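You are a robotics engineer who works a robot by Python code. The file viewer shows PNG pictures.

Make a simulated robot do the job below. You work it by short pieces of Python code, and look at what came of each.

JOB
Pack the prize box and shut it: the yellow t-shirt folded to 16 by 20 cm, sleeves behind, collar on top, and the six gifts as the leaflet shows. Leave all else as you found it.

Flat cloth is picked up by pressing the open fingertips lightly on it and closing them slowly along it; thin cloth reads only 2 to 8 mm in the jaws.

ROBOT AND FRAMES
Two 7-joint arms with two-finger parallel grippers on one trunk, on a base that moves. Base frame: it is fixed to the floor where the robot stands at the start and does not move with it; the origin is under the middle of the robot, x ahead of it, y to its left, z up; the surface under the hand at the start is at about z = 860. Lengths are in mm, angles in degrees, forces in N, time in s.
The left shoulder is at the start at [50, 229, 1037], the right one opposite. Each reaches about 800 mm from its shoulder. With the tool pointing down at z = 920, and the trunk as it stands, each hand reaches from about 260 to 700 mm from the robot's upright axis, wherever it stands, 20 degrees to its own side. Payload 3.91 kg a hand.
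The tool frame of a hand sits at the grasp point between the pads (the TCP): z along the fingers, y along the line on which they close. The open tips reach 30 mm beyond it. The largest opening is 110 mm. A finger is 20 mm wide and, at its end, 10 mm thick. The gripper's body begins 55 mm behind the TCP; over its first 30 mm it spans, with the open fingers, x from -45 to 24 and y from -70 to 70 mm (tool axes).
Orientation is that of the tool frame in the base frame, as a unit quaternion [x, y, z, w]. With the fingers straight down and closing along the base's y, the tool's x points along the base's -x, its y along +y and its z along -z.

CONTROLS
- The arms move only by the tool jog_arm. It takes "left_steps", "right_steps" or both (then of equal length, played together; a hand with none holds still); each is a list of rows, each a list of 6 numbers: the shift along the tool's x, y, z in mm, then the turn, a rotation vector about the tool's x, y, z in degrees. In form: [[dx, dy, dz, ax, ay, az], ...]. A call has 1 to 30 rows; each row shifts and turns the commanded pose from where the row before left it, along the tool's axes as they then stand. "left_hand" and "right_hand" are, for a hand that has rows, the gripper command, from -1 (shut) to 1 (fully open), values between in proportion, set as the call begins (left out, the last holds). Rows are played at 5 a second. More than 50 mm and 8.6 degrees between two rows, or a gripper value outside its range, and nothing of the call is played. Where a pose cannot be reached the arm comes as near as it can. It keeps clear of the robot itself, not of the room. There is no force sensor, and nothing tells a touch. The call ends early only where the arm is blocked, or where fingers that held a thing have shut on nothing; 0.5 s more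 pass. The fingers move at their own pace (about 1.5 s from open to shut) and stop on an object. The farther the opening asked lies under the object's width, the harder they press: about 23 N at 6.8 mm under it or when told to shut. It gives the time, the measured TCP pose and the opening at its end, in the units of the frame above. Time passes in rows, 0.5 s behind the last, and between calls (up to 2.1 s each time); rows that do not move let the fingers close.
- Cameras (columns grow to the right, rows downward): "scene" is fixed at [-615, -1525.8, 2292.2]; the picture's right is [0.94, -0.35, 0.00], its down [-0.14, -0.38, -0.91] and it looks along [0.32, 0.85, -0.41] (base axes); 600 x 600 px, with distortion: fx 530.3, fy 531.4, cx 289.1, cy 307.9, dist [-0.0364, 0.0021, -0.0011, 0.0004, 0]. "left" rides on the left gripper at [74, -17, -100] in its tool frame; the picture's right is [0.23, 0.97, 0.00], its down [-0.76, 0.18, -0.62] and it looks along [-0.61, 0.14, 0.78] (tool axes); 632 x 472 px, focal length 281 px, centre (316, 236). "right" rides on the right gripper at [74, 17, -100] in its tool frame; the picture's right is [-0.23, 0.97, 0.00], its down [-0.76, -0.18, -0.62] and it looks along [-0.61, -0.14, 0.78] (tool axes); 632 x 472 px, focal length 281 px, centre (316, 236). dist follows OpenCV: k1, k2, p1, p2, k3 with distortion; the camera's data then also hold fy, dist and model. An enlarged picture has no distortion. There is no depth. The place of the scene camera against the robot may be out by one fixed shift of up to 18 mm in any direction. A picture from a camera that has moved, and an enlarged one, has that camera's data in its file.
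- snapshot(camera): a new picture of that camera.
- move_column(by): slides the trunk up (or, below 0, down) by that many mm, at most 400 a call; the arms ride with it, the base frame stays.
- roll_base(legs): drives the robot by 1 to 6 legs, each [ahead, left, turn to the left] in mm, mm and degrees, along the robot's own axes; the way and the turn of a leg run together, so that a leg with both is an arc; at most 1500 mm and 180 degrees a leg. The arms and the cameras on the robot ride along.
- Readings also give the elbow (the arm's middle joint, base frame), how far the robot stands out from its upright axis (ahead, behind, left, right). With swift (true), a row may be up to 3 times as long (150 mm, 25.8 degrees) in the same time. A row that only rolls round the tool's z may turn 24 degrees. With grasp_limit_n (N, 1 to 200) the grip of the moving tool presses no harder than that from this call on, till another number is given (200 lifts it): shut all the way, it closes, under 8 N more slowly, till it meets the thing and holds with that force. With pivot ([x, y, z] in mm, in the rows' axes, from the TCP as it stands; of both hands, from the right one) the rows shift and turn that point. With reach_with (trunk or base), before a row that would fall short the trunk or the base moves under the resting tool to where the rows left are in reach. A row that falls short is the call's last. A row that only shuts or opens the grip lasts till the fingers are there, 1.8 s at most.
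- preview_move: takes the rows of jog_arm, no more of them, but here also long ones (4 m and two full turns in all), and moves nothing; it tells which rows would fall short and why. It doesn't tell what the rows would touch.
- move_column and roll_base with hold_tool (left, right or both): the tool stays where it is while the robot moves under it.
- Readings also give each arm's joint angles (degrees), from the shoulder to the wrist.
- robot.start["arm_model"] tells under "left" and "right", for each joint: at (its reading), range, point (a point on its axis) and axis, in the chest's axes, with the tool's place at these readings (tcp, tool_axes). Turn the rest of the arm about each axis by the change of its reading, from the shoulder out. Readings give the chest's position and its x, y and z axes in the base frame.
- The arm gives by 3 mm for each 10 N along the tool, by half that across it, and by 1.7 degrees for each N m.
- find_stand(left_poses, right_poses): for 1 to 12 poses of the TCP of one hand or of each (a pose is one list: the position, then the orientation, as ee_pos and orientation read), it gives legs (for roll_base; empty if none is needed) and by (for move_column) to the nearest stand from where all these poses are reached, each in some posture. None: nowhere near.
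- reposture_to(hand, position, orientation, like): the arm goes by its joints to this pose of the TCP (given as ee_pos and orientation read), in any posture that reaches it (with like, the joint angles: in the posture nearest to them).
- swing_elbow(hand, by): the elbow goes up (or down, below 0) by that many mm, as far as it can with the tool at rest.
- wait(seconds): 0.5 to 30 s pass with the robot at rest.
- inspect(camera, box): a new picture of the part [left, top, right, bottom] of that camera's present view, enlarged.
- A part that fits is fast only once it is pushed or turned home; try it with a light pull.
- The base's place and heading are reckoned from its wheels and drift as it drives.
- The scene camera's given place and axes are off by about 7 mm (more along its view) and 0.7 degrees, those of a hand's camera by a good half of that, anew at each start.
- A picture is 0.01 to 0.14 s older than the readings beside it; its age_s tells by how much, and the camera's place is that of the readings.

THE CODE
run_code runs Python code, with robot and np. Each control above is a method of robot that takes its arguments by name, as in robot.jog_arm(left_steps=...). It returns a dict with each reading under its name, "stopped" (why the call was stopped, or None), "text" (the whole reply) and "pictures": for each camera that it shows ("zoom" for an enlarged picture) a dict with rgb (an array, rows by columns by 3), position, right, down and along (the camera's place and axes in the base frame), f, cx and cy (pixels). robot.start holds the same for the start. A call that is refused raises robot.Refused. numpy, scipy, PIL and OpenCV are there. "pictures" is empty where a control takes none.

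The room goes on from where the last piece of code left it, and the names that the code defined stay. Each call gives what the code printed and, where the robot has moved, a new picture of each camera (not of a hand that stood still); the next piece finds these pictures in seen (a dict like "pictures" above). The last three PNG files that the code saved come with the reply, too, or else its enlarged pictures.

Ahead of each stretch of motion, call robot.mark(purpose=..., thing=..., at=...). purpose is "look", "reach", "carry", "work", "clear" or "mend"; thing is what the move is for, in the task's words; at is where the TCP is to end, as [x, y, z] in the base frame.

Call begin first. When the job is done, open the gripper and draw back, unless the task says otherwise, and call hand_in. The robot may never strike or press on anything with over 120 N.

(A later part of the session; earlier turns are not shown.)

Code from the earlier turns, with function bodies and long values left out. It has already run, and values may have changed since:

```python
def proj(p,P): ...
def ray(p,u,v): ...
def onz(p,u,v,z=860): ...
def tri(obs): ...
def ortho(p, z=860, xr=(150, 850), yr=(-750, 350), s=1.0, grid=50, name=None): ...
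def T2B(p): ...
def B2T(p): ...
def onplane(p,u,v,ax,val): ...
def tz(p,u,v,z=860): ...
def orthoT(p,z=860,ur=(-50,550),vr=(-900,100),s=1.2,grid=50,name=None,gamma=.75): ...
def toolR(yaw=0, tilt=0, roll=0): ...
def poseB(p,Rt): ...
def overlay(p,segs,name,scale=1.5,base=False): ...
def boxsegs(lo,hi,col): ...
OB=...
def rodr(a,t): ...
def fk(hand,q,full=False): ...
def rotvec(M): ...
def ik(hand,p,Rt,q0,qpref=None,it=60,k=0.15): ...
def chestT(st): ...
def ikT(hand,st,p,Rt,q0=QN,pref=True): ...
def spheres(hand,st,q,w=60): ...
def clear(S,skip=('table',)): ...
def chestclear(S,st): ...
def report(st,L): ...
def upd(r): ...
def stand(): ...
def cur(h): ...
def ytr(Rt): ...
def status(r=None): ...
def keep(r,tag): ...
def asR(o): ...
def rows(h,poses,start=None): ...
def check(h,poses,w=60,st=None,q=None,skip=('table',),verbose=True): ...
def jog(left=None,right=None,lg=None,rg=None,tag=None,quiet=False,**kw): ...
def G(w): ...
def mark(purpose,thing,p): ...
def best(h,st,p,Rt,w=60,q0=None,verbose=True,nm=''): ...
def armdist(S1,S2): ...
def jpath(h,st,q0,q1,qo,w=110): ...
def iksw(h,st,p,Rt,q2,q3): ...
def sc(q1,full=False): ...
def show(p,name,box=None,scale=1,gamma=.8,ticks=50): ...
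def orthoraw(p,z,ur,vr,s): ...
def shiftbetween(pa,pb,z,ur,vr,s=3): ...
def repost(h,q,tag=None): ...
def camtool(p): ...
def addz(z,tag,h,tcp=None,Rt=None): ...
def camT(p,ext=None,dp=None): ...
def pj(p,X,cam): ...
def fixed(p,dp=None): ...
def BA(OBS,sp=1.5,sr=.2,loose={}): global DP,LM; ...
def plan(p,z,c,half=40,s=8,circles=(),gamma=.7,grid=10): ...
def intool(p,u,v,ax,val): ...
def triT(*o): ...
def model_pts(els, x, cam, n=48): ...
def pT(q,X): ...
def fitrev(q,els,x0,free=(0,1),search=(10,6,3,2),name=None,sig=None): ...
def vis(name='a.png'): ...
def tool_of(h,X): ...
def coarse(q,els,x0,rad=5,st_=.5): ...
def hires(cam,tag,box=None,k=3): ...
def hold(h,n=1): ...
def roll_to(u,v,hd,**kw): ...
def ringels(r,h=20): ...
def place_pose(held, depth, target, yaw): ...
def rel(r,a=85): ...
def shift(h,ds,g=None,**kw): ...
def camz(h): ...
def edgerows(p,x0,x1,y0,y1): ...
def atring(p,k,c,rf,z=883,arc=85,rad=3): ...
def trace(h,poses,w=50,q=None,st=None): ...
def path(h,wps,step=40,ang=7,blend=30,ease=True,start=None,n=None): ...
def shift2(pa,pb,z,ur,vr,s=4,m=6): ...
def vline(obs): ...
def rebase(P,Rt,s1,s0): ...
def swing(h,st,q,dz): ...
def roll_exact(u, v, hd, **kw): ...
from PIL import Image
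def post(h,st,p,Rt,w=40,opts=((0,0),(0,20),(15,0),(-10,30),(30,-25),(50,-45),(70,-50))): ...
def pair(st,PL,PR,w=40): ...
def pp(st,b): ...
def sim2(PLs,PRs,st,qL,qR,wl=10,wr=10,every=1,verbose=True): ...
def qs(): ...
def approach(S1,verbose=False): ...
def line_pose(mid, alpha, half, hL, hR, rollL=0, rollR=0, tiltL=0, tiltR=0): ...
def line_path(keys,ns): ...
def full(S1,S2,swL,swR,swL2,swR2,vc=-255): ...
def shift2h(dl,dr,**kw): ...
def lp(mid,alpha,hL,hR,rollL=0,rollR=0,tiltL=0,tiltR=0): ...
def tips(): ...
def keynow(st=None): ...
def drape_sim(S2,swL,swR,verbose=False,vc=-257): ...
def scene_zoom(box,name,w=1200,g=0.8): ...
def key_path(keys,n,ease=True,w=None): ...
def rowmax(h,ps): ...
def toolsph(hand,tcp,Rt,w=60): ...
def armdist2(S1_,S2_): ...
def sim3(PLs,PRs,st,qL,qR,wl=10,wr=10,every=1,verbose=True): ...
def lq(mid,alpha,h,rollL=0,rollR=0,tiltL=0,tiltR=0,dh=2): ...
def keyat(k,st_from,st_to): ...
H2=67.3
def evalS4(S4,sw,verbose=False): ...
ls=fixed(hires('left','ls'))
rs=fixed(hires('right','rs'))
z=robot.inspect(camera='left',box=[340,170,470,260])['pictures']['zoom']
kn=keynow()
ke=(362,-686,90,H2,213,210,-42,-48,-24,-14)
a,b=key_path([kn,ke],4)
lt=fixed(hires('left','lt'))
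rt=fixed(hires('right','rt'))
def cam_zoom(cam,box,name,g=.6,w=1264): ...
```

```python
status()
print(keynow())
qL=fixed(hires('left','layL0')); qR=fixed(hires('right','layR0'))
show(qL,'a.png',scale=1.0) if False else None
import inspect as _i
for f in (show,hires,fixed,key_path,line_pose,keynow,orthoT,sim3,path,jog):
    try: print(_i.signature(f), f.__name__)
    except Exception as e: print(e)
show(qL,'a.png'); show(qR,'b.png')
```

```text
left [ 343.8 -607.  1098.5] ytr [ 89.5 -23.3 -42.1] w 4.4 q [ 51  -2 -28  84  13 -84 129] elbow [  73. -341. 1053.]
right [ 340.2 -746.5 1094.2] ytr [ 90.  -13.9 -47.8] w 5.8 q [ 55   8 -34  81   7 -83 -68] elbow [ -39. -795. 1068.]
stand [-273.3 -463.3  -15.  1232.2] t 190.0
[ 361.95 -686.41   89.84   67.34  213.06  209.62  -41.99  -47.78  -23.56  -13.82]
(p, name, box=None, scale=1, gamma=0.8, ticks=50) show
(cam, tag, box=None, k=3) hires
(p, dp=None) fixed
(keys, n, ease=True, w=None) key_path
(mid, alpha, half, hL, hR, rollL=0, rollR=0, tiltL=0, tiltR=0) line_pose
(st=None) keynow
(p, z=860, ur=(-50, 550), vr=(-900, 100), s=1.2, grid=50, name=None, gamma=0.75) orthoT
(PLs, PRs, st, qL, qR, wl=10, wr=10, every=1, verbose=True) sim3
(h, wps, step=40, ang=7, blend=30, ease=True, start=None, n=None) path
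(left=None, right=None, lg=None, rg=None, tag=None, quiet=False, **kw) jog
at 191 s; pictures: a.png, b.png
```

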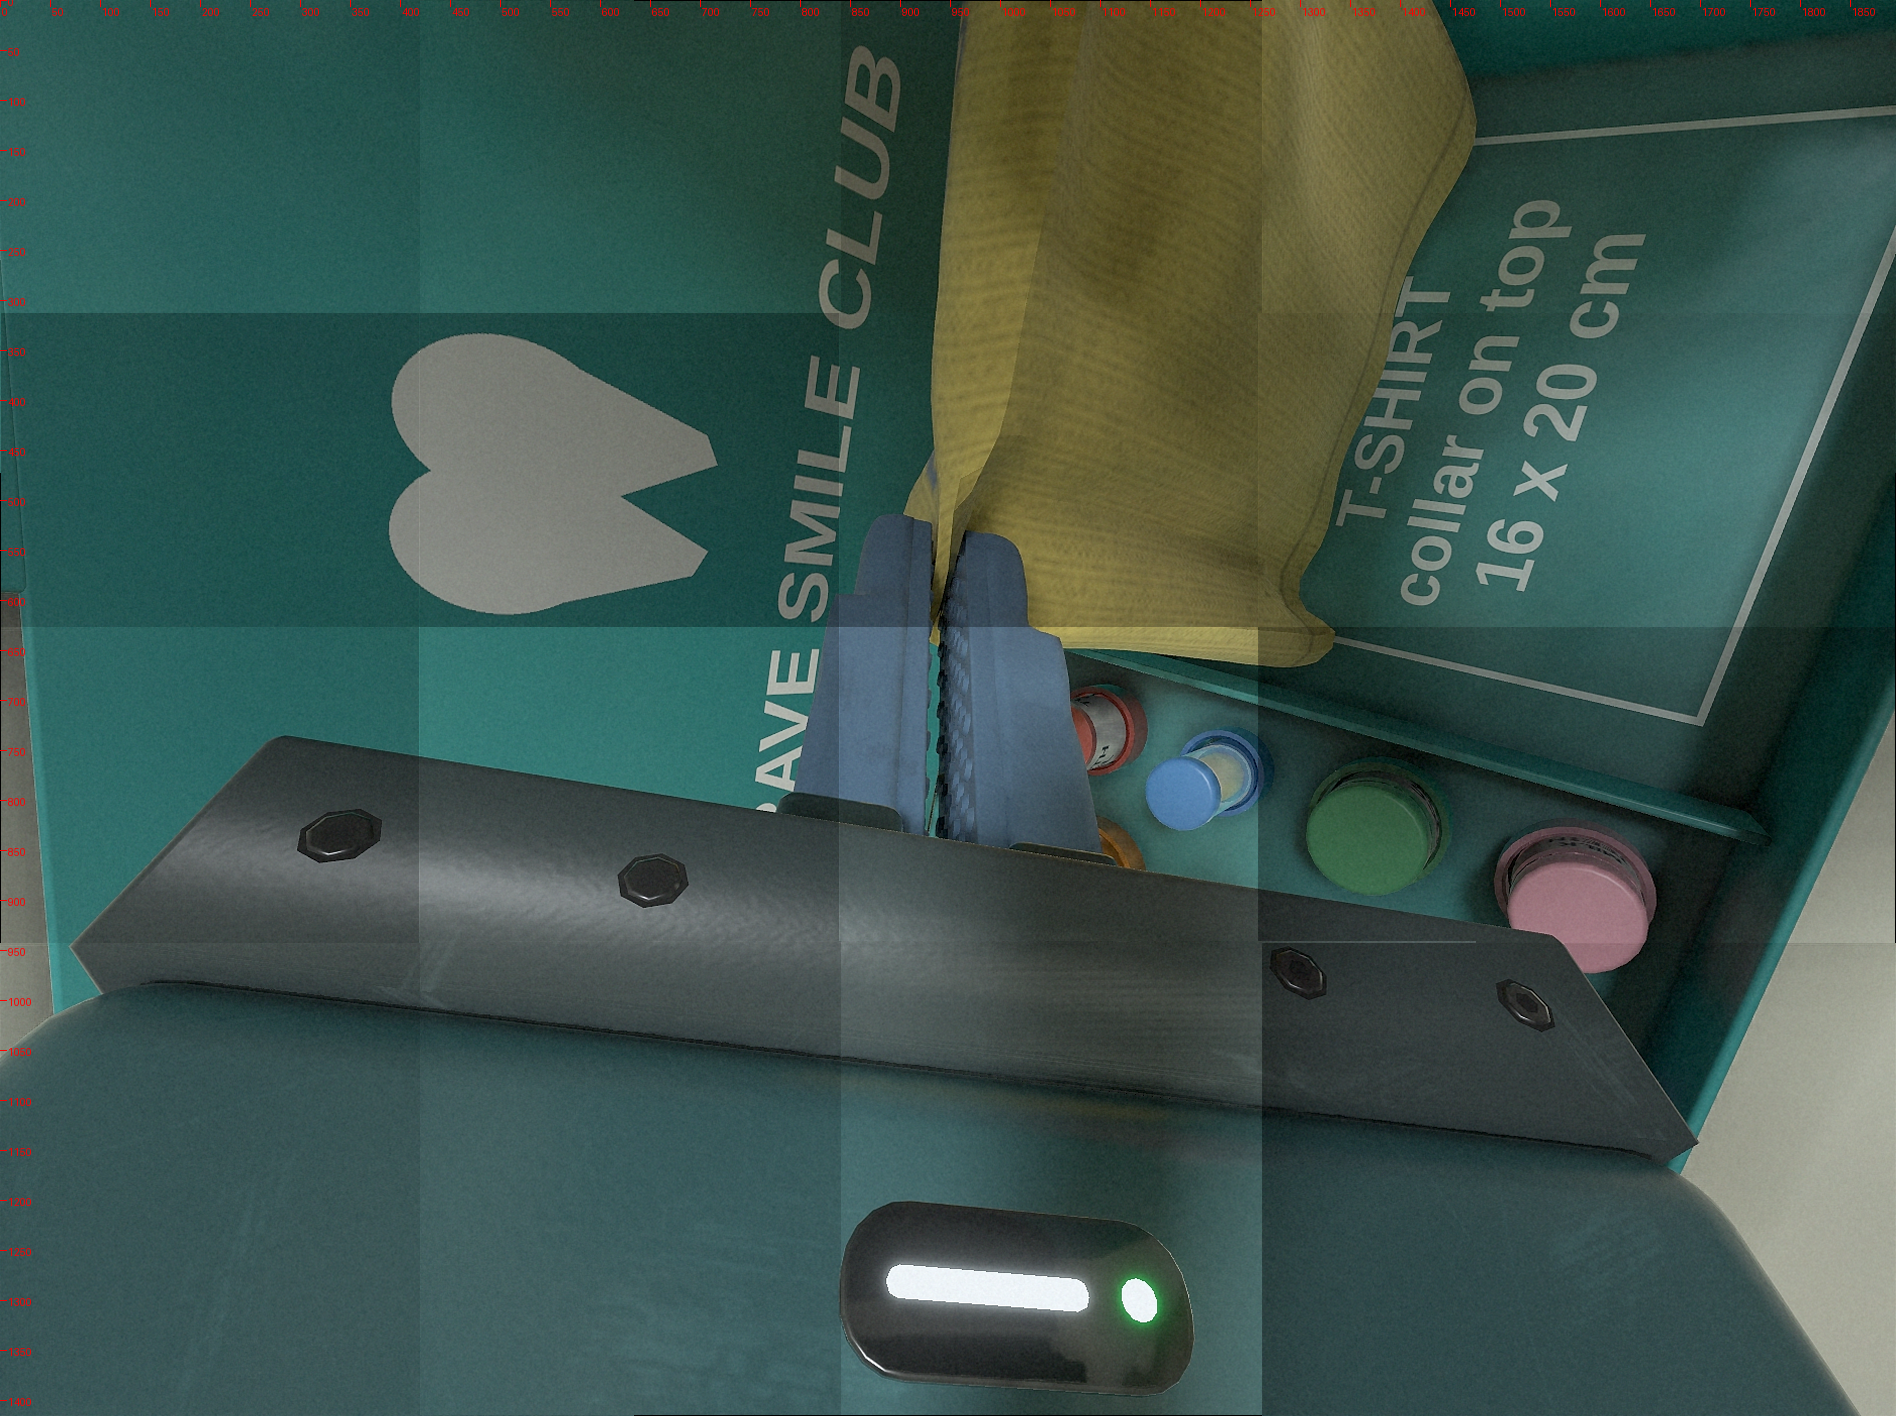

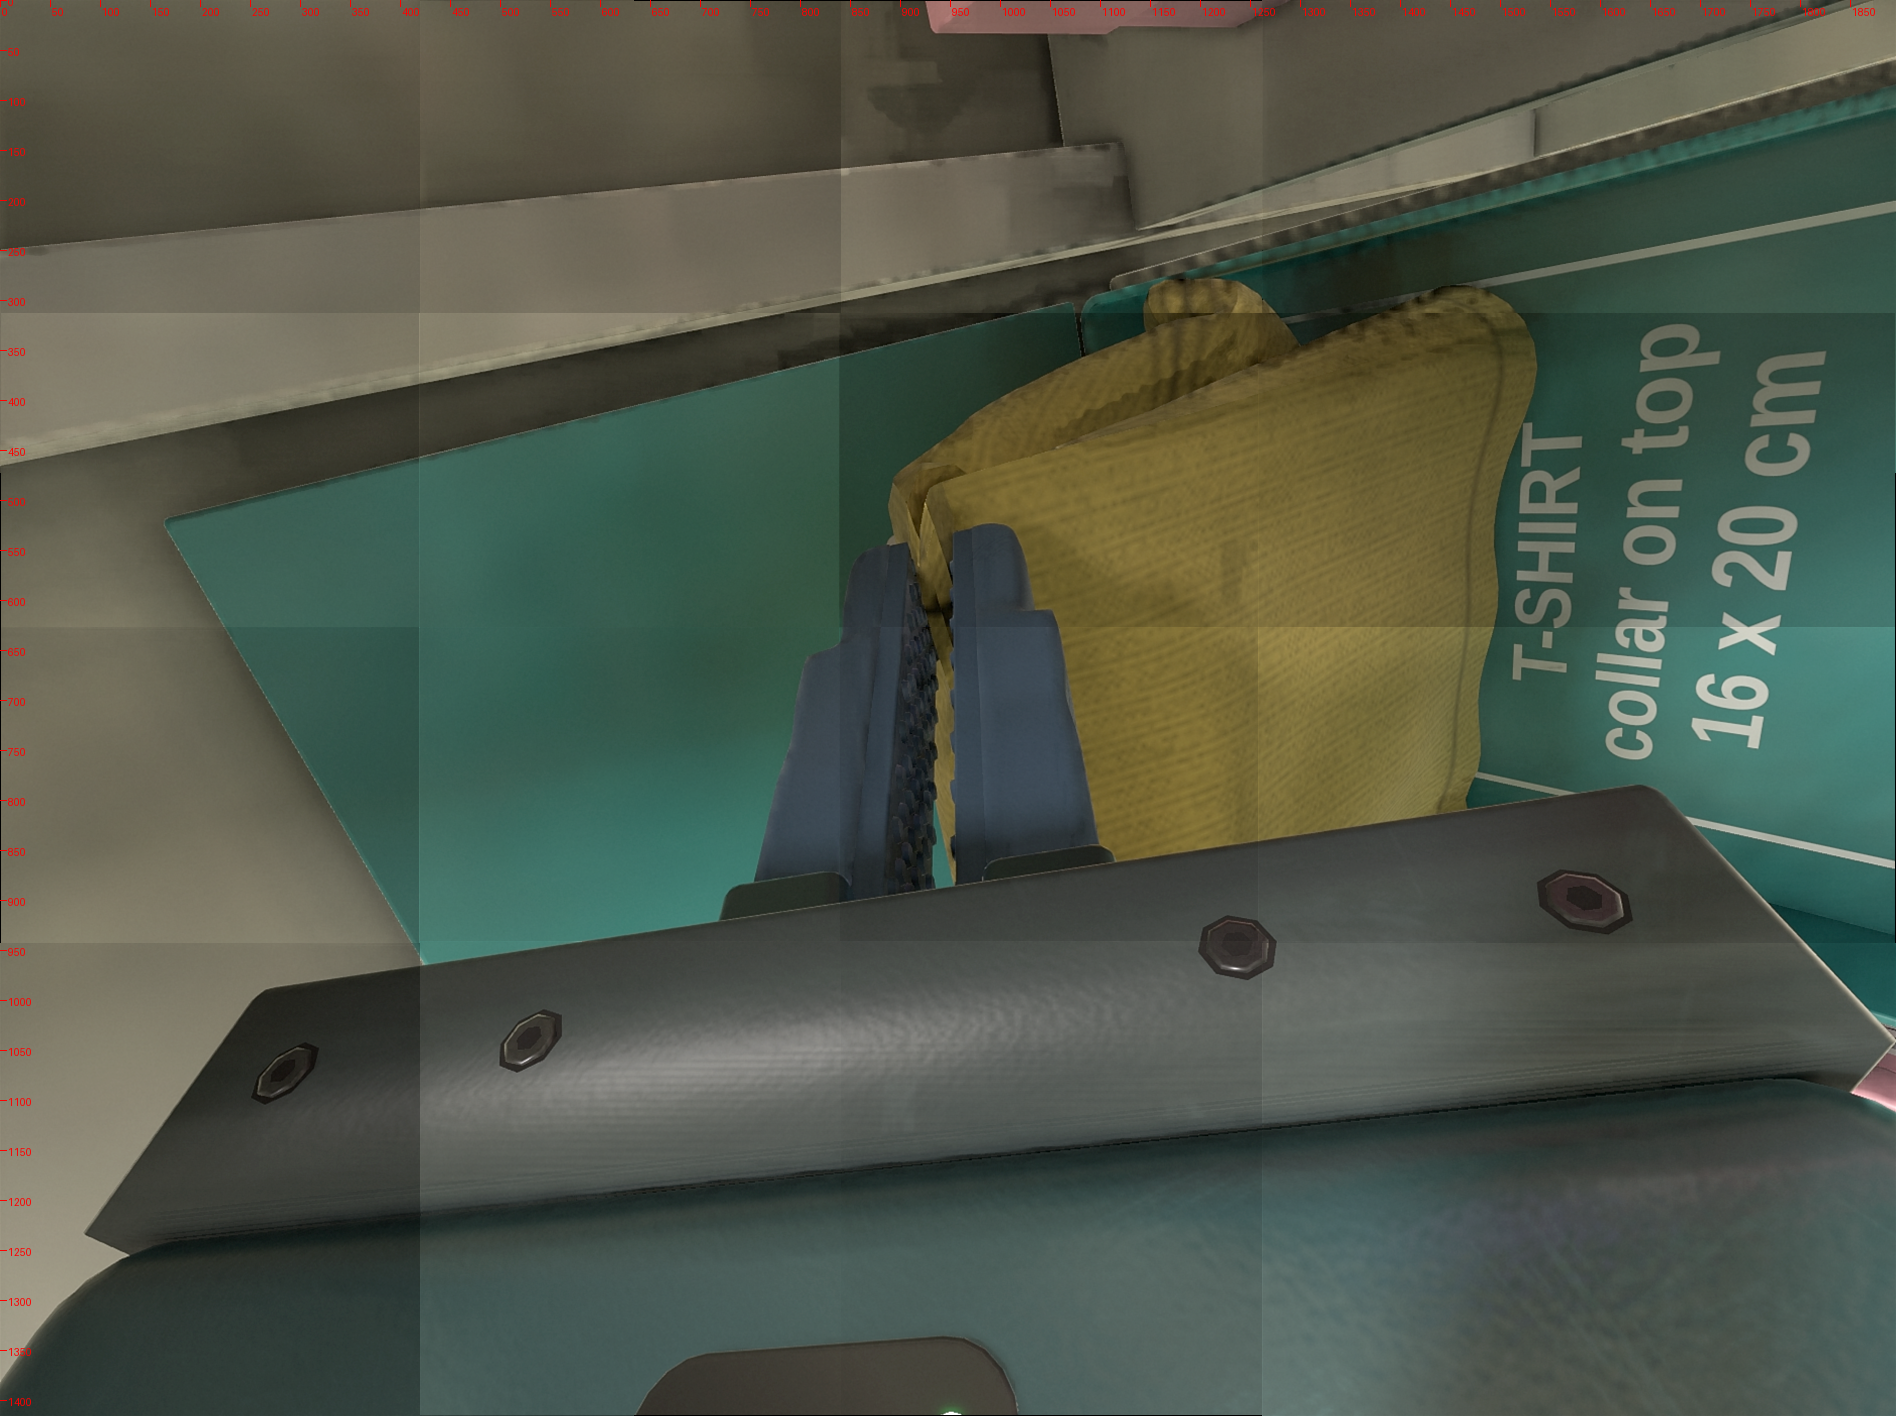

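```python
show(qR,'a.png',box=(850,200,1450,600),scale=2.5)
p=robot.snapshot(camera='scene')
from PIL import Image
Image.fromarray(p['pictures']['scene']['rgb']).resize((1200,1200),Image.LANCZOS).save('b.png')
```

```text
(box, name, w=1200, g=0.8)
at 191 s; pictures: a.png, b.png
```

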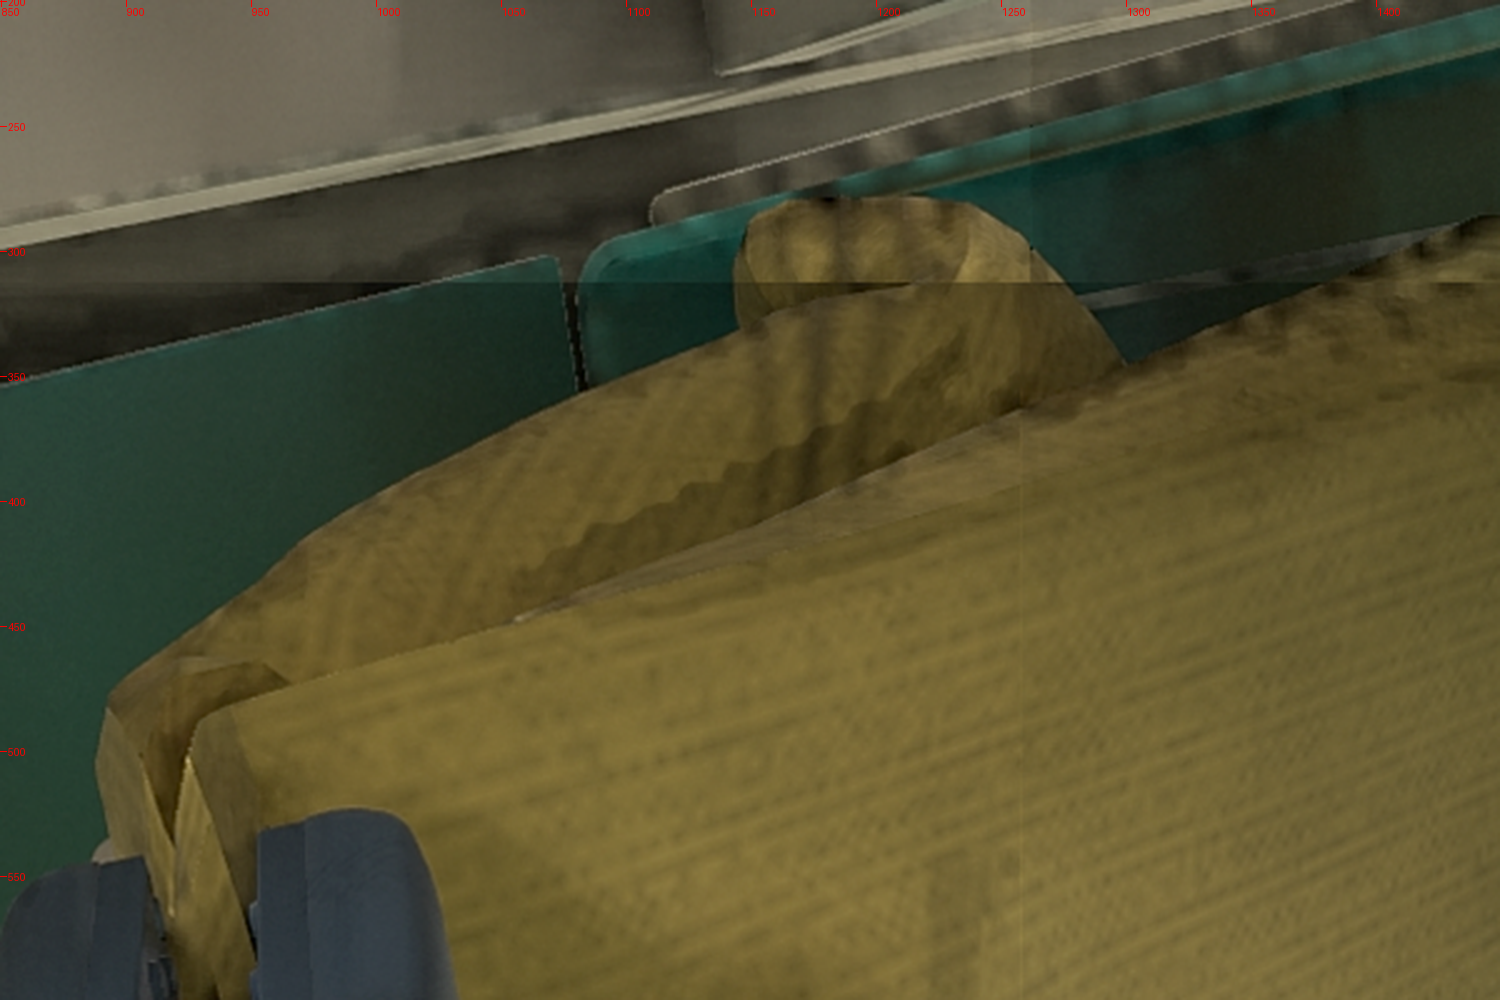

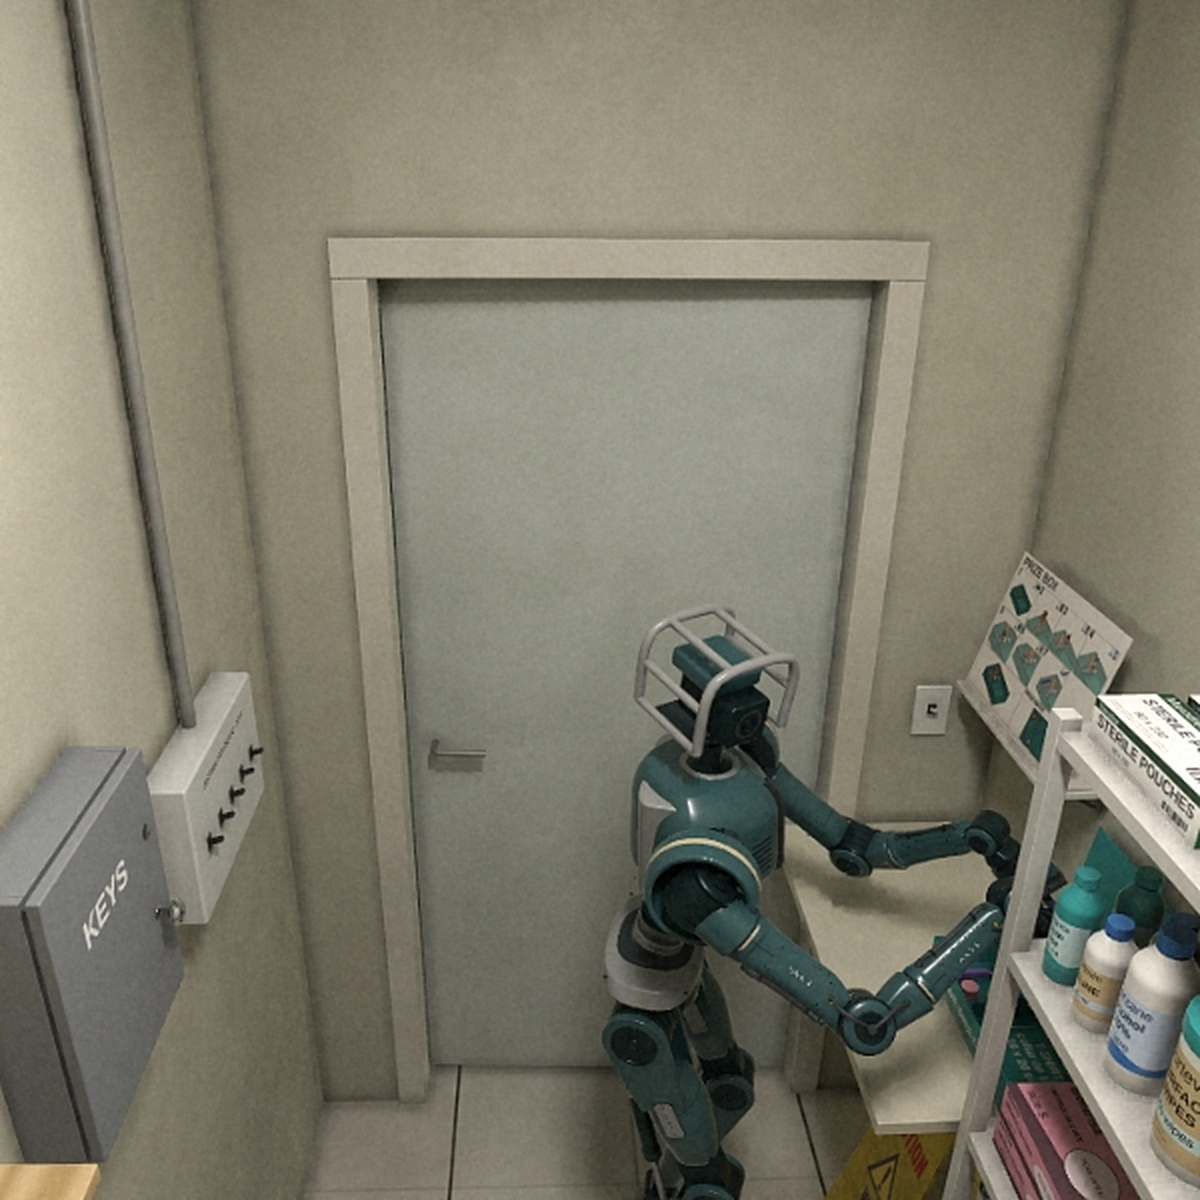

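```python
print(OB)
print('camR',B2T(qR['position']),'camL',B2T(qL['position']))
```

```text
{'back': ([488, -2000, 0], [700, 200, 2500]), 'left': ([190, 26, 0], [700, 200, 2500]), 'frame': ([122, 12, 0], [192, 200, 2500]), 'door': ([-900, 68, 0], [125, 200, 2500]), 'switch': ([294, -12, 1085], [378, 22, 1215]), 'ledge': ([346, -495, 1240], [495, -5, 1278]), 'card': ([352, -470, 1278], [495, -10, 1400]), 'table': ([0, -812, 838], [492, 2, 860]), 'lid1': ([443, -802, 930], [495, -450, 1010]), 'lid2': ([458, -802, 1010], [495, -450, 1090]), 'lid3': ([472, -802, 1090], [495, -450, 1170]), 'brL': ([420, -82, 1180], [495, -50, 1250]), 'brR': ([420, -455, 1180], [495, -410, 1250]), 'card2': ([410, -470, 1400], [495, -10, 1540]), 'post': ([141, -855, 0], [182, -808, 1650]), 'board': ([144, -1700, 1215], [501, -810, 1247]), 'pink': ([144, -1690, 0], [501, -812, 975]), 'bottles': ([156, -1690, 1250], [501, -828, 1650]), 'post2': ([458, -855, 0], [501, -808, 1650]), 'rackin': ([144, -1690, 0], [501, -860, 1650]), 'boxF': ([204, -799, 860], [210, -450, 937]), 'boxR': ([210, -791, 860], [451, -785, 937]), 'gifts': ([210, -590, 860], [445, -450, 925])}
camR [ 247.3  -793.26 1155.27] camL [ 272.07 -632.82 1198.38]
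at 191 s; pictures: none, as the robot has not moved
```

```python
for px in [(1150,310),(1190,280),(1240,305),(1300,345),(1000,395),(890,490),(1530,330),(1085,298)]:
    print(px,[onplane(qR,*px,2,z).round().astype(int).tolist() for z in (1060,1000,960,935,900,870)])
```

```text
(1150, 310) [[324, -789, 1060], [373, -786, 1000], [405, -784, 960], [425, -783, 935], [453, -781, 900], [478, -779, 870]]
(1190, 280) [[318, -791, 1060], [362, -790, 1000], [392, -789, 960], [410, -788, 935], [436, -787, 900], [458, -787, 870]]
(1240, 305) [[311, -787, 1060], [351, -784, 1000], [378, -781, 960], [395, -779, 935], [418, -777, 900], [439, -775, 870]]
(1300, 345) [[304, -782, 1060], [340, -775, 1000], [363, -770, 960], [378, -767, 935], [399, -763, 900], [417, -760, 870]]
(1000, 395) [[356, -780, 1060], [424, -772, 1000], [469, -767, 960], [498, -764, 935], [538, -759, 900], [572, -755, 870]]
(890, 490) [[394, -765, 1060], [486, -747, 1000], [548, -735, 960], [586, -728, 935], [640, -717, 900], [686, -708, 870]]
(1530, 330) [[281, -781, 1060], [302, -773, 1000], [316, -767, 960], [325, -764, 935], [337, -759, 900], [348, -756, 870]]
(1085, 298) [[335, -792, 1060], [390, -791, 1000], [427, -790, 960], [450, -790, 935], [482, -789, 900], [510, -789, 870]]
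at 191 s; pictures: none, as the robot has not moved
```

```python
k0=keynow()
k1=(422,-683,90,67.3,204,202,-42,-48,-23.5,-14)
k2=(432,-683,90,67.3,171,169,-40,-45,-23.5,-14)
k3=(338,-685,90,67.3,97,95,-25,-28,-23.5,-14)
k4=(242,-686,90,67.3,20,18,-3,-5,-23,-14)
a,b=key_path([k0,k1,k2],8)
q1=sim3(a,b,stand(),*qs(),5,6,every=2)
a2,b2=key_path([k2,k3,k4],16)
q2=sim3(a2,b2,stand(),*q1,5,6,every=2)
for px in [(1330,640),(1290,665),(1475,130),(1350,420)]:
    print(px,[onplane(qL,*px,2,z).round().astype(int).tolist() for z in (935,910,900,870)])
```

```text
0 L [ 353 -606 1098] [ 52  -2 -28  82  13 -83 128] [  76 -342 1057] (63, 'ledge', 9) 0 |R [ 350 -746 1094] [ 56   7 -34  79   7 -82 -68] [ -34 -791 1073] (24, 'post', 7) 142 0 ad 17 12 9
2 L [ 386 -604 1095] [ 56  -2 -27  73  15 -78 126] [  86 -345 1074] (33, 'ledge', 9) 0 |R [ 383 -744 1091] [ 60   3 -34  67   7 -76 -68] [ -18 -776 1094] (27, 'post', 7) 142 0 ad 17 12 9
4 L [ 407 -604 1085] [ 58  -3 -26  66  16 -73 124] [  91 -347 1083] (17, 'ledge', 9) 0 |R [ 404 -743 1082] [ 63   1 -35  58   7 -71 -69] [  -8 -765 1107] (27, 'lid2', 16) 141 0 ad 16 12 9
6 L [ 414 -604 1062] [ 57  -3 -26  63  16 -71 123] [  89 -348 1081] (19, 'lid2', 16) 0 |R [ 411 -743 1060] [ 64  -1 -35  52   7 -68 -69] [  -5 -757 1111] (20, 'lid2', 16) 139 0 ad 15 12 9
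7 L [ 414 -604 1057] [ 57  -3 -26  62  16 -70 123] [  89 -348 1080] (19, 'lid2', 16) 0 |R [ 411 -743 1055] [ 64  -1 -35  51   7 -68 -69] [  -4 -756 1111] (20, 'lid2', 16) 138 0 ad 15 12 9
0 L [ 409 -604 1053] [ 56  -3 -26  63  16 -71 123] [  86 -347 1076] (24, 'lid2', 16) 0 |R [ 406 -743 1051] [ 63   0 -35  53   7 -69 -70] [  -7 -758 1107] (25, 'lid2', 16) 138 0 ad 15 12 9
2 L [ 387 -604 1036] [ 53  -3 -26  67  17 -74 125] [  77 -344 1060] (34, 'lid1', 16) 0 |R [ 384 -744 1033] [ 60   1 -35  58   8 -75 -70] [ -16 -765 1091] (31, 'post', 6) 135 0 ad 14 12 9
4 L [ 361 -605 1015] [ 49  -3 -26  71  17 -78 127] [  66 -342 1044] (59, 'lid1', 16) 0 |R [ 358 -744 1013] [ 57   3 -36  63   9 -81 -71] [ -26 -771 1076] (28, 'post', 7) 133 0 ad 13 12 9
6 L [ 335 -606  994] [ 46  -3 -26  74  18 -82 129] [  55 -341 1031] (46, 'gifts', 19) 0 |R [ 333 -745  993] [ 54   4 -36  67  11 -86 -72] [ -36 -776 1064] (27, 'post', 7) 130 0 ad 13 12 9
8 L [ 309 -606  973] [ 43  -4 -26  76  20 -85 130] [  43 -341 1019] (28, 'gifts', 19) 0 |R [ 308 -745  972] [ 52   5 -36  69  12 -91 -73] [ -44 -779 1053] (27, 'post', 7) 127 0 ad 12 12 9
10 L [ 284 -606  951] [ 40  -4 -25  77  21 -88 132] [  32 -342 1009] (16, 'gifts', 19) 0 |R [ 283 -746  950] [ 50   6 -36  70  14 -96 -74] [ -51 -781 1045] (25, 'post', 12) 124 0 ad 11 12 9
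12 L [ 259 -607  929] [ 38  -5 -24  77  23 -91 133] [  22 -344 1001] (7, 'gifts', 20) 0 |R [ 258 -746  929] [  48    6  -37   70   15 -101  -75] [ -56 -781 1038] (15, 'post', 12) 121 0 ad 10 12 9
14 L [ 244 -607  915] [ 37  -6 -24  76  25 -93 134] [  16 -345  997] (2, 'gifts', 20) 0 |R [ 243 -746  915] [  47    6  -37   69   16 -104  -75] [ -59 -780 1035] (9, 'post', 12) 119 0 ad 10 12 9
15 L [ 241 -607  913] [ 36  -6 -24  76  25 -94 134] [  14 -346  996] (2, 'gifts', 20) 0 |R [ 239 -746  912] [  47    6  -37   69   16 -104  -76] [ -60 -780 1034] (8, 'post', 12) 118 0 ad 10 12 9
(1330, 640) [[324, -613, 935], [328, -611, 910], [330, -611, 900], [336, -609, 870]]
(1290, 665) [[332, -603, 935], [338, -600, 910], [340, -599, 900], [347, -596, 870]]
(1475, 130) [[328, -746, 935], [333, -757, 910], [335, -761, 900], [342, -774, 870]]
(1350, 420) [[336, -674, 935], [342, -677, 910], [345, -679, 900], [352, -684, 870]]
at 191 s; pictures: none, as the robot has not moved
```

```python
mark('carry','yellow t-shirt',[240,-746,912])
a,b=key_path([k0,k1,k2],9)
r=jog(left=a,right=b)
print(keynow())
qL=fixed(hires('left','layL1')); qR=fixed(hires('right','layR1'))
show(qL,'a.png',scale=0.7); show(qR,'b.png',scale=0.7)
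```

```text
left [ 414.1 -603.  1057.2] ytr [ 90.3 -24.  -40.2] w 4.4 q [ 57  -2 -26  62  17 -70 123] elbow [  89. -346. 1078.]
right [ 412.  -743.1 1054.2] ytr [ 90.  -14.  -45.2] w 5.8 q [ 64  -1 -35  51   7 -68 -69] elbow [  -5. -757. 1111.]
stand [-273.4 -463.3  -15.  1231.9] t 192.8
[ 432.25 -682.75   90.36   67.65  171.27  168.71  -40.17  -45.18  -24.09  -14.28]
at 193 s; pictures: scene, right, left, a.png, b.png
```

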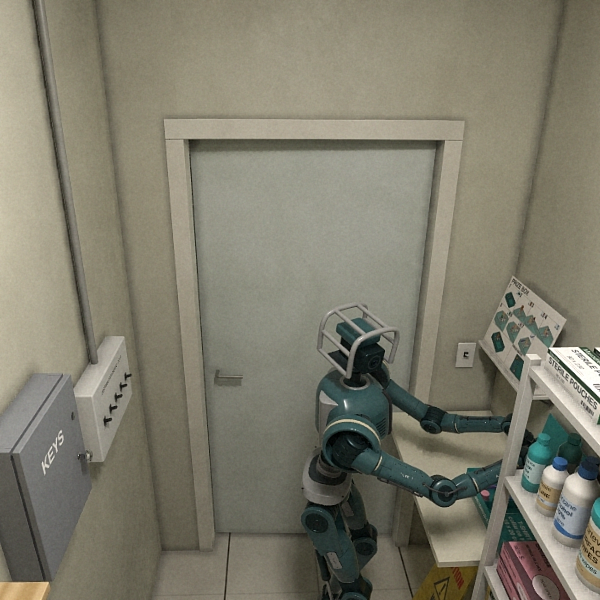

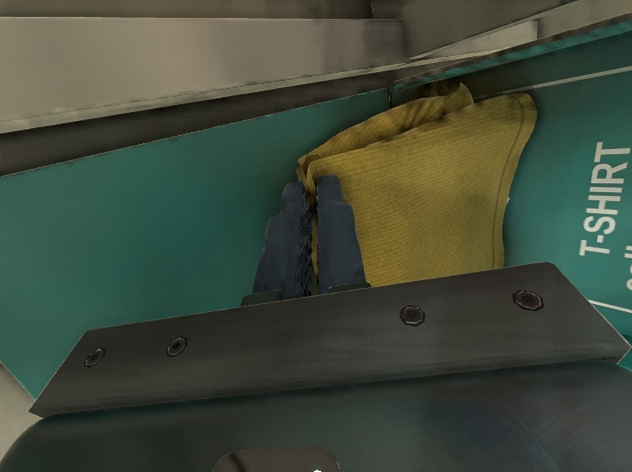

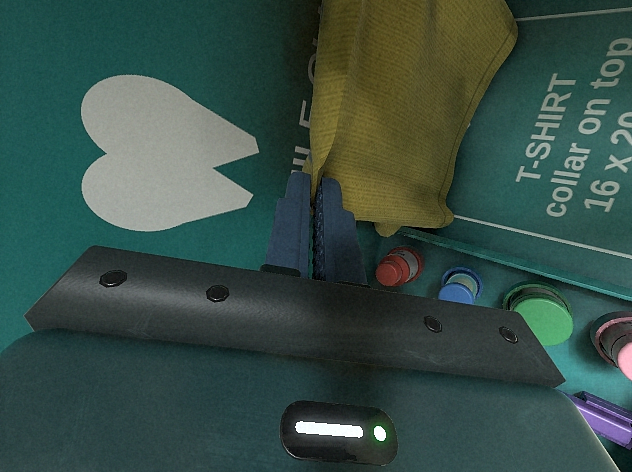

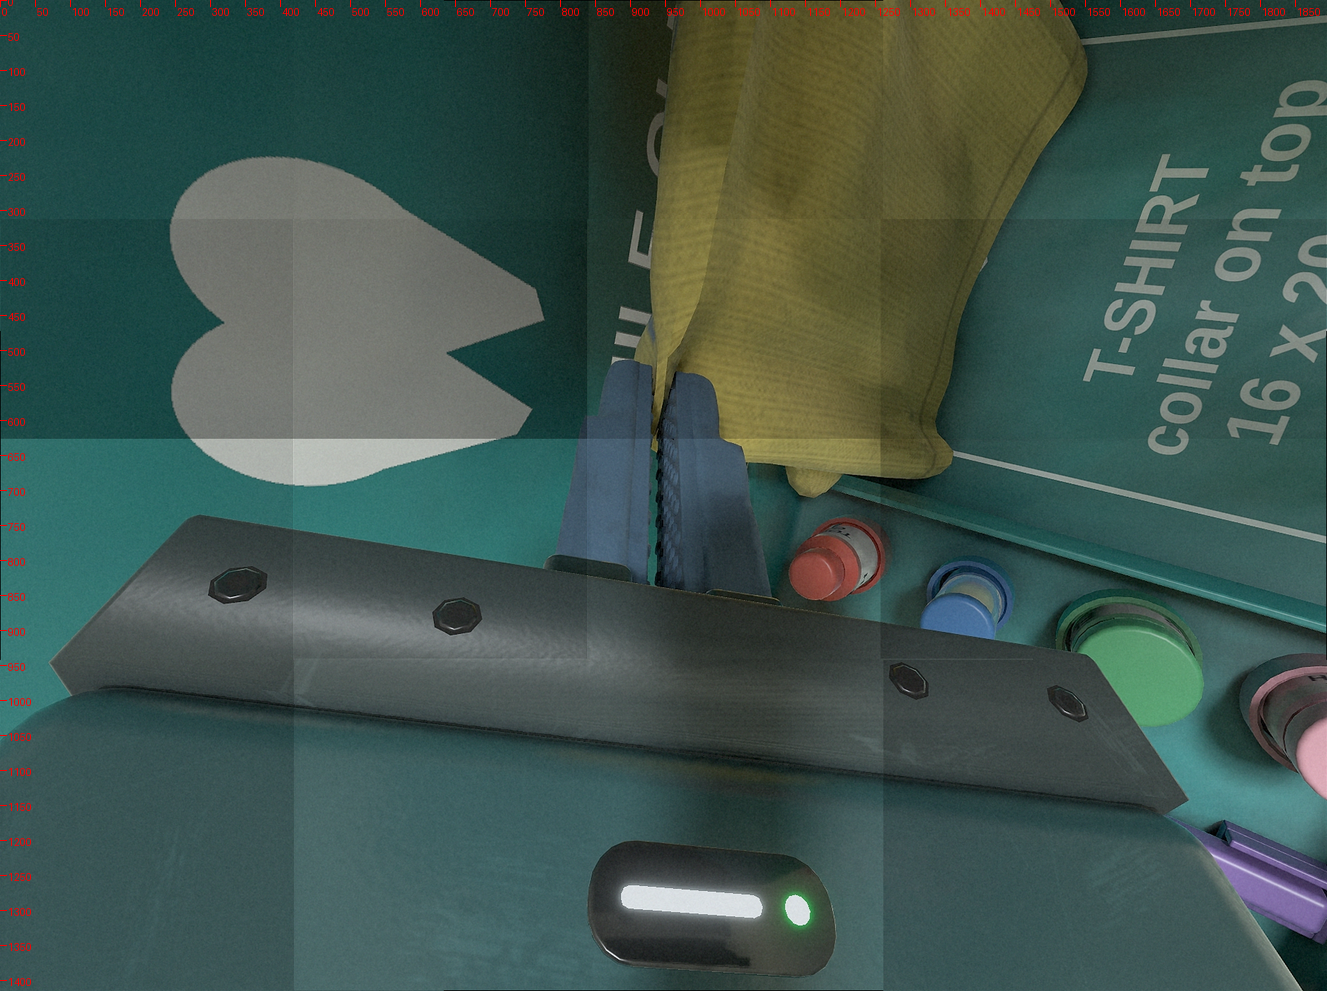

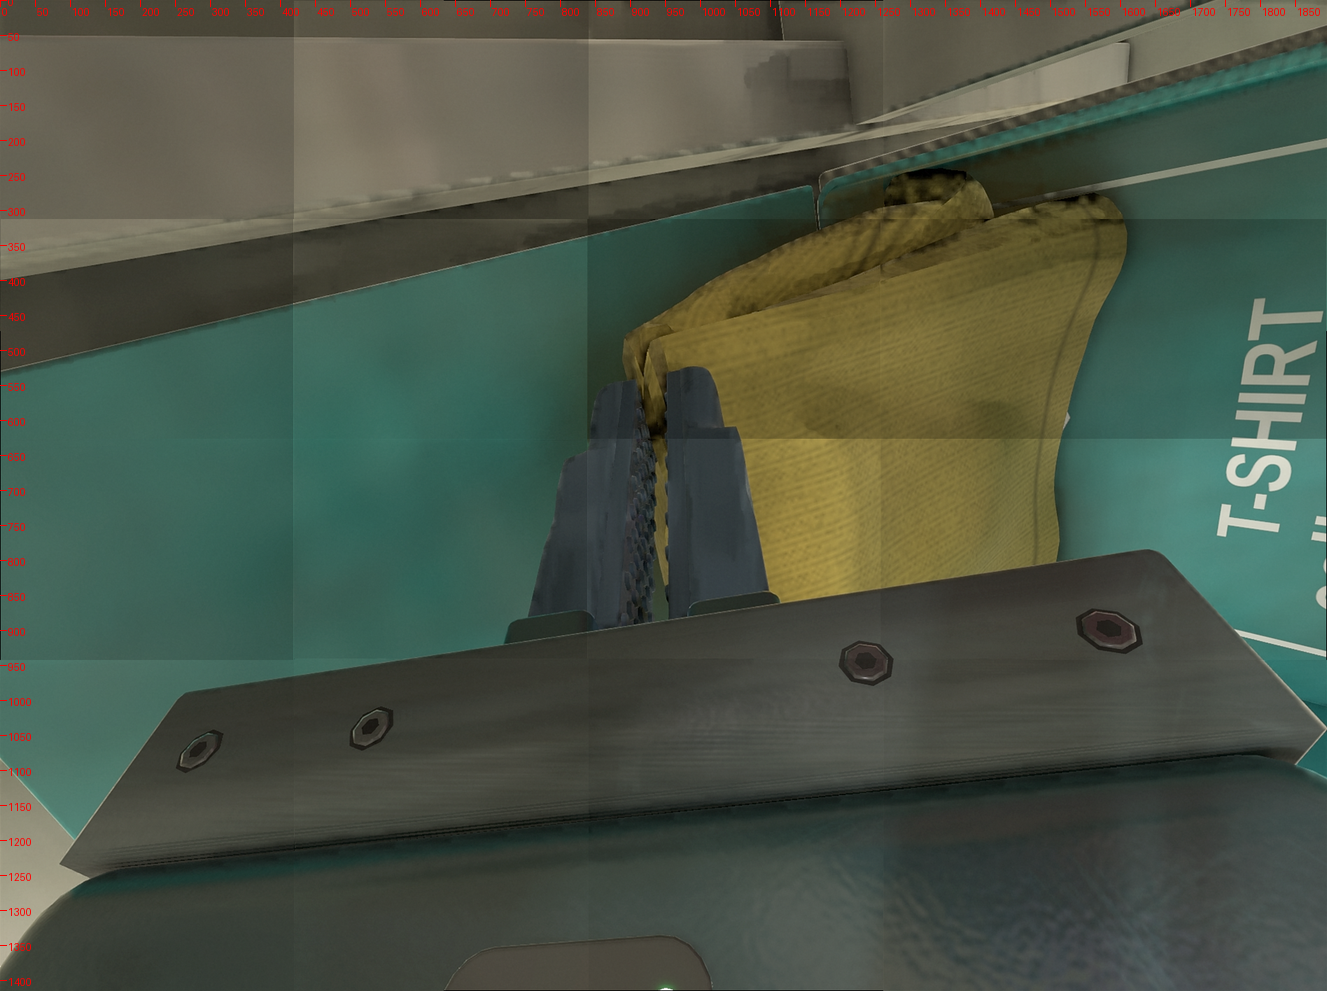

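```python
for px in [(1358,650),(1320,682),(1550,100),(1390,400),(1160,705),(1190,690)]:
    print('L',px,[onplane(qL,*px,2,z).round().astype(int).tolist() for z in (935,910,890,868)])
for px in [(1608,330),(1530,560),(1510,780),(1400,270),(1270,270)]:
    print('R',px,[onplane(qR,*px,2,z).round().astype(int).tolist() for z in (935,910,890,868)])
print(triT((qL,1552,95),(qR,1608,335)))
show(qL,'a.png',box=(1000,520,1500,850),scale=2.5,gamma=0.6); show(qR,'b.png',box=(1100,150,1700,520),scale=2.2,gamma=0.6)
```

```text
L (1358, 650) [[375, -613, 935], [378, -611, 910], [381, -610, 890], [384, -608, 868]]
L (1320, 682) [[381, -603, 935], [385, -600, 910], [388, -598, 890], [391, -595, 868]]
L (1550, 100) [[374, -731, 935], [377, -743, 910], [380, -752, 890], [382, -762, 868]]
L (1390, 400) [[386, -670, 935], [390, -675, 910], [394, -678, 890], [397, -682, 868]]
L (1160, 705) [[418, -585, 935], [426, -580, 910], [433, -576, 890], [440, -572, 868]]
L (1190, 690) [[411, -591, 935], [419, -587, 910], [424, -584, 890], [431, -580, 868]]
R (1608, 330) [[367, -764, 935], [373, -760, 910], [377, -758, 890], [383, -755, 868]]
R (1530, 560) [[376, -723, 935], [383, -714, 910], [389, -707, 890], [395, -699, 868]]
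R (1510, 780) [[376, -672, 935], [384, -656, 910], [390, -643, 890], [396, -629, 868]]
R (1400, 270) [[400, -779, 935], [411, -778, 910], [419, -777, 890], [429, -775, 868]]
R (1270, 270) [[427, -784, 935], [441, -783, 910], [452, -783, 890], [465, -782, 868]]
(array([ 379.6, -755.8,  883.4]), array([0.6, 0.6]))
at 193 s; pictures: a.png, b.png
```

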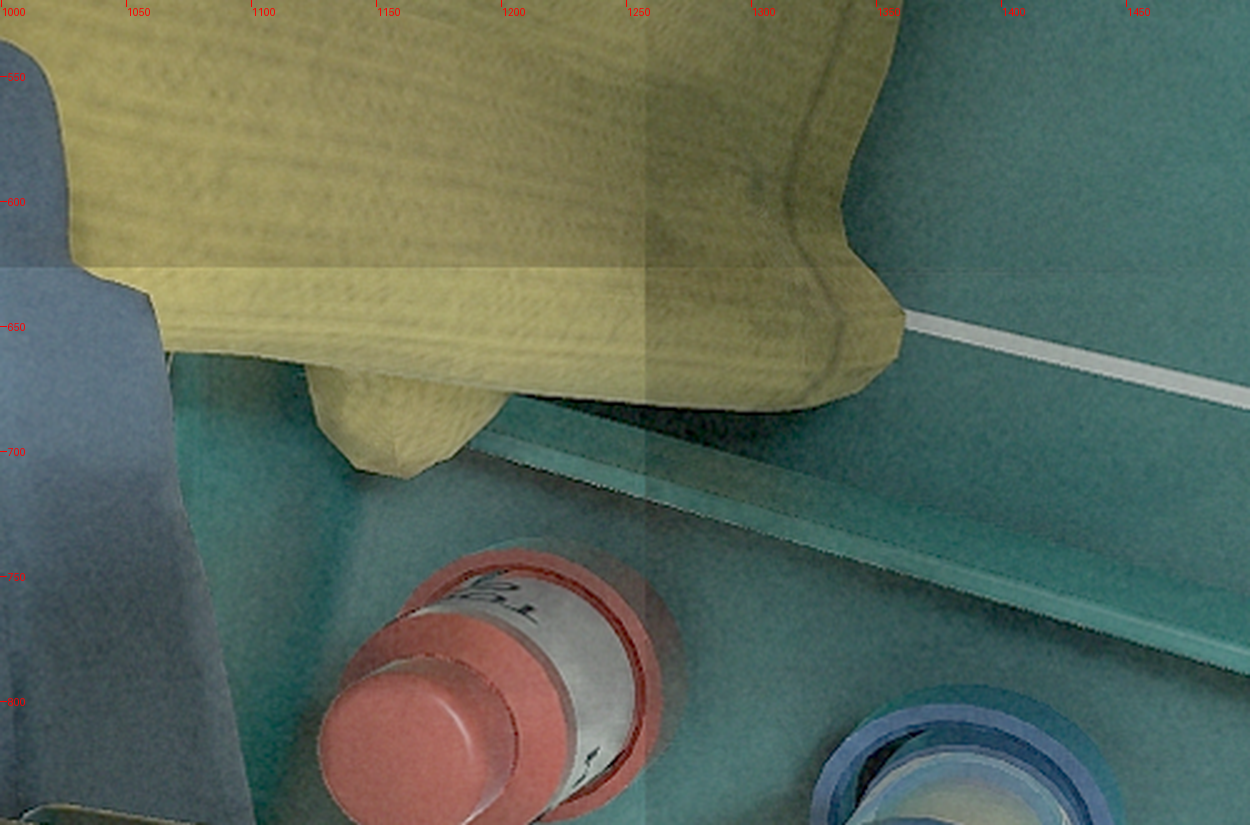

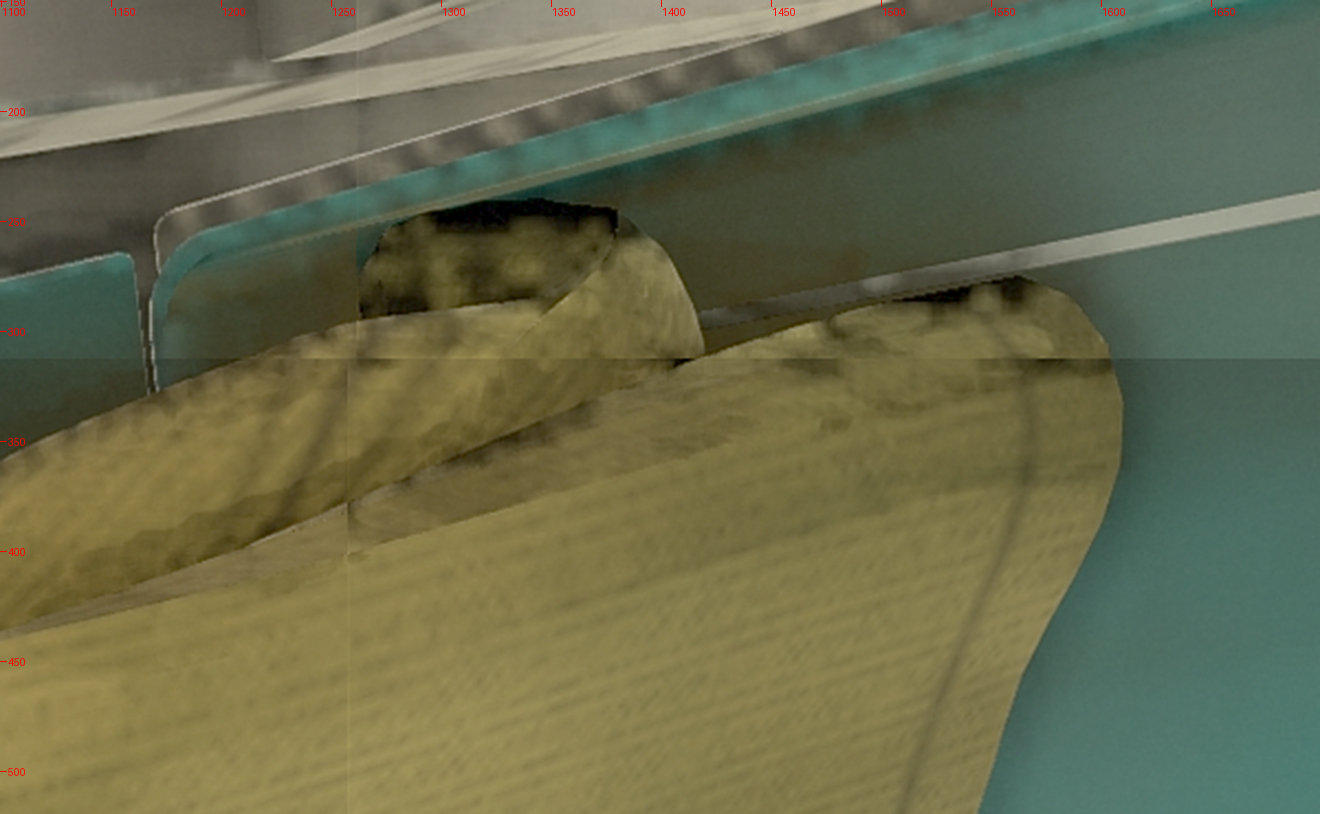

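```python
ks=[(390,-684,90,67.5,163,161,-34,-38,-23.5,-14),
    (349,-685,90,67.5,140,138,-27,-31,-23.5,-14),
    (315,-686,90,67.5,112,110,-21,-24,-23.5,-14),
    (287,-686,90,67.5,84,82,-15,-18,-23.5,-14),
    (265,-686,90,67.5,59,57,-10,-12,-23.2,-14),
    (250,-686,90,67.5,40,38,-6,-8,-23,-14),
    (243,-686,90,67.5,28,26,-4,-5.5,-23,-14),
    (240,-686,90,67.5,23,21,-3,-4.5,-23,-14)]
A=[line_pose(k[:2],*k[2:]) for k in ks]
a=[x[0] for x in A]; b=[x[1] for x in A]
print(rowmax('left',a),rowmax('right',b))
sim3(a,b,stand(),*qs(),5,6,every=2)
r=jog(left=a,right=b)
print(keynow())
qL=fixed(hires('left','layL2')); qR=fixed(hires('right','layR2'))
show(qL,'a.png',scale=0.7); show(qR,'b.png',scale=0.7)
```

```text
(np.float64(43.7), np.float64(7.0)) (np.float64(43.5), np.float64(7.2))
0 L [ 375 -605 1051] [ 54  -3 -26  70  18 -79 126] [  79 -346 1063] (37, 'ledge', 9) 0 |R [ 372 -744 1049] [ 61   2 -35  62  10 -80 -71] [ -16 -770 1094] (29, 'post', 7) 139 0 ad 14 12 9
2 L [ 305 -607 1003] [ 45  -4 -25  79  20 -90 132] [  50 -345 1028] (55, 'gifts', 19) 0 |R [ 303 -746 1002] [ 54   6 -35  72  13 -96 -73] [ -39 -784 1061] (25, 'post', 7) 133 0 ad 13 12 9
4 L [ 260 -607  951] [ 39  -5 -25  79  23 -94 134] [  26 -345 1005] (17, 'gifts', 19) 0 |R [ 259 -746  950] [  49    7  -36   73   15 -103  -74] [ -54 -784 1042] (13, 'post', 12) 125 0 ad 11 12 9
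6 L [ 241 -607  921] [ 37  -6 -24  77  25 -94 135] [  15 -345  996] (3, 'gifts', 20) 0 |R [ 240 -746  920] [  48    6  -37   70   16 -105  -75] [ -59 -781 1036] (8, 'post', 12) 120 0 ad 10 12 9
7 L [ 239 -607  916] [ 36  -6 -24  77  25 -94 135] [  14 -346  995] (2, 'gifts', 20) 0 |R [ 238 -746  915] [  48    6  -37   69   16 -105  -76] [ -59 -781 1035] (7, 'boxF', 20) 119 0 ad 10 12 9
left [ 237.6 -606.9  916. ] ytr [ 90.2 -22.9  -2.8] w 3.9 q [ 36  -7 -23  77  24 -95 135] elbow [  12. -347.  995.]
right [ 237.3 -745.8  916.8] ytr [ 89.8 -14.   -4.4] w 5.3 q [  48    6  -38   69   17 -105  -75] elbow [ -59. -781. 1036.]
stand [-273.4 -463.3  -15.  1231.9] t 195.1
[ 239.28 -685.83   90.22   67.23   23.39   22.78   -2.77   -4.31  -22.86  -14.05]
at 195 s; pictures: scene, right, left, a.png, b.png
```

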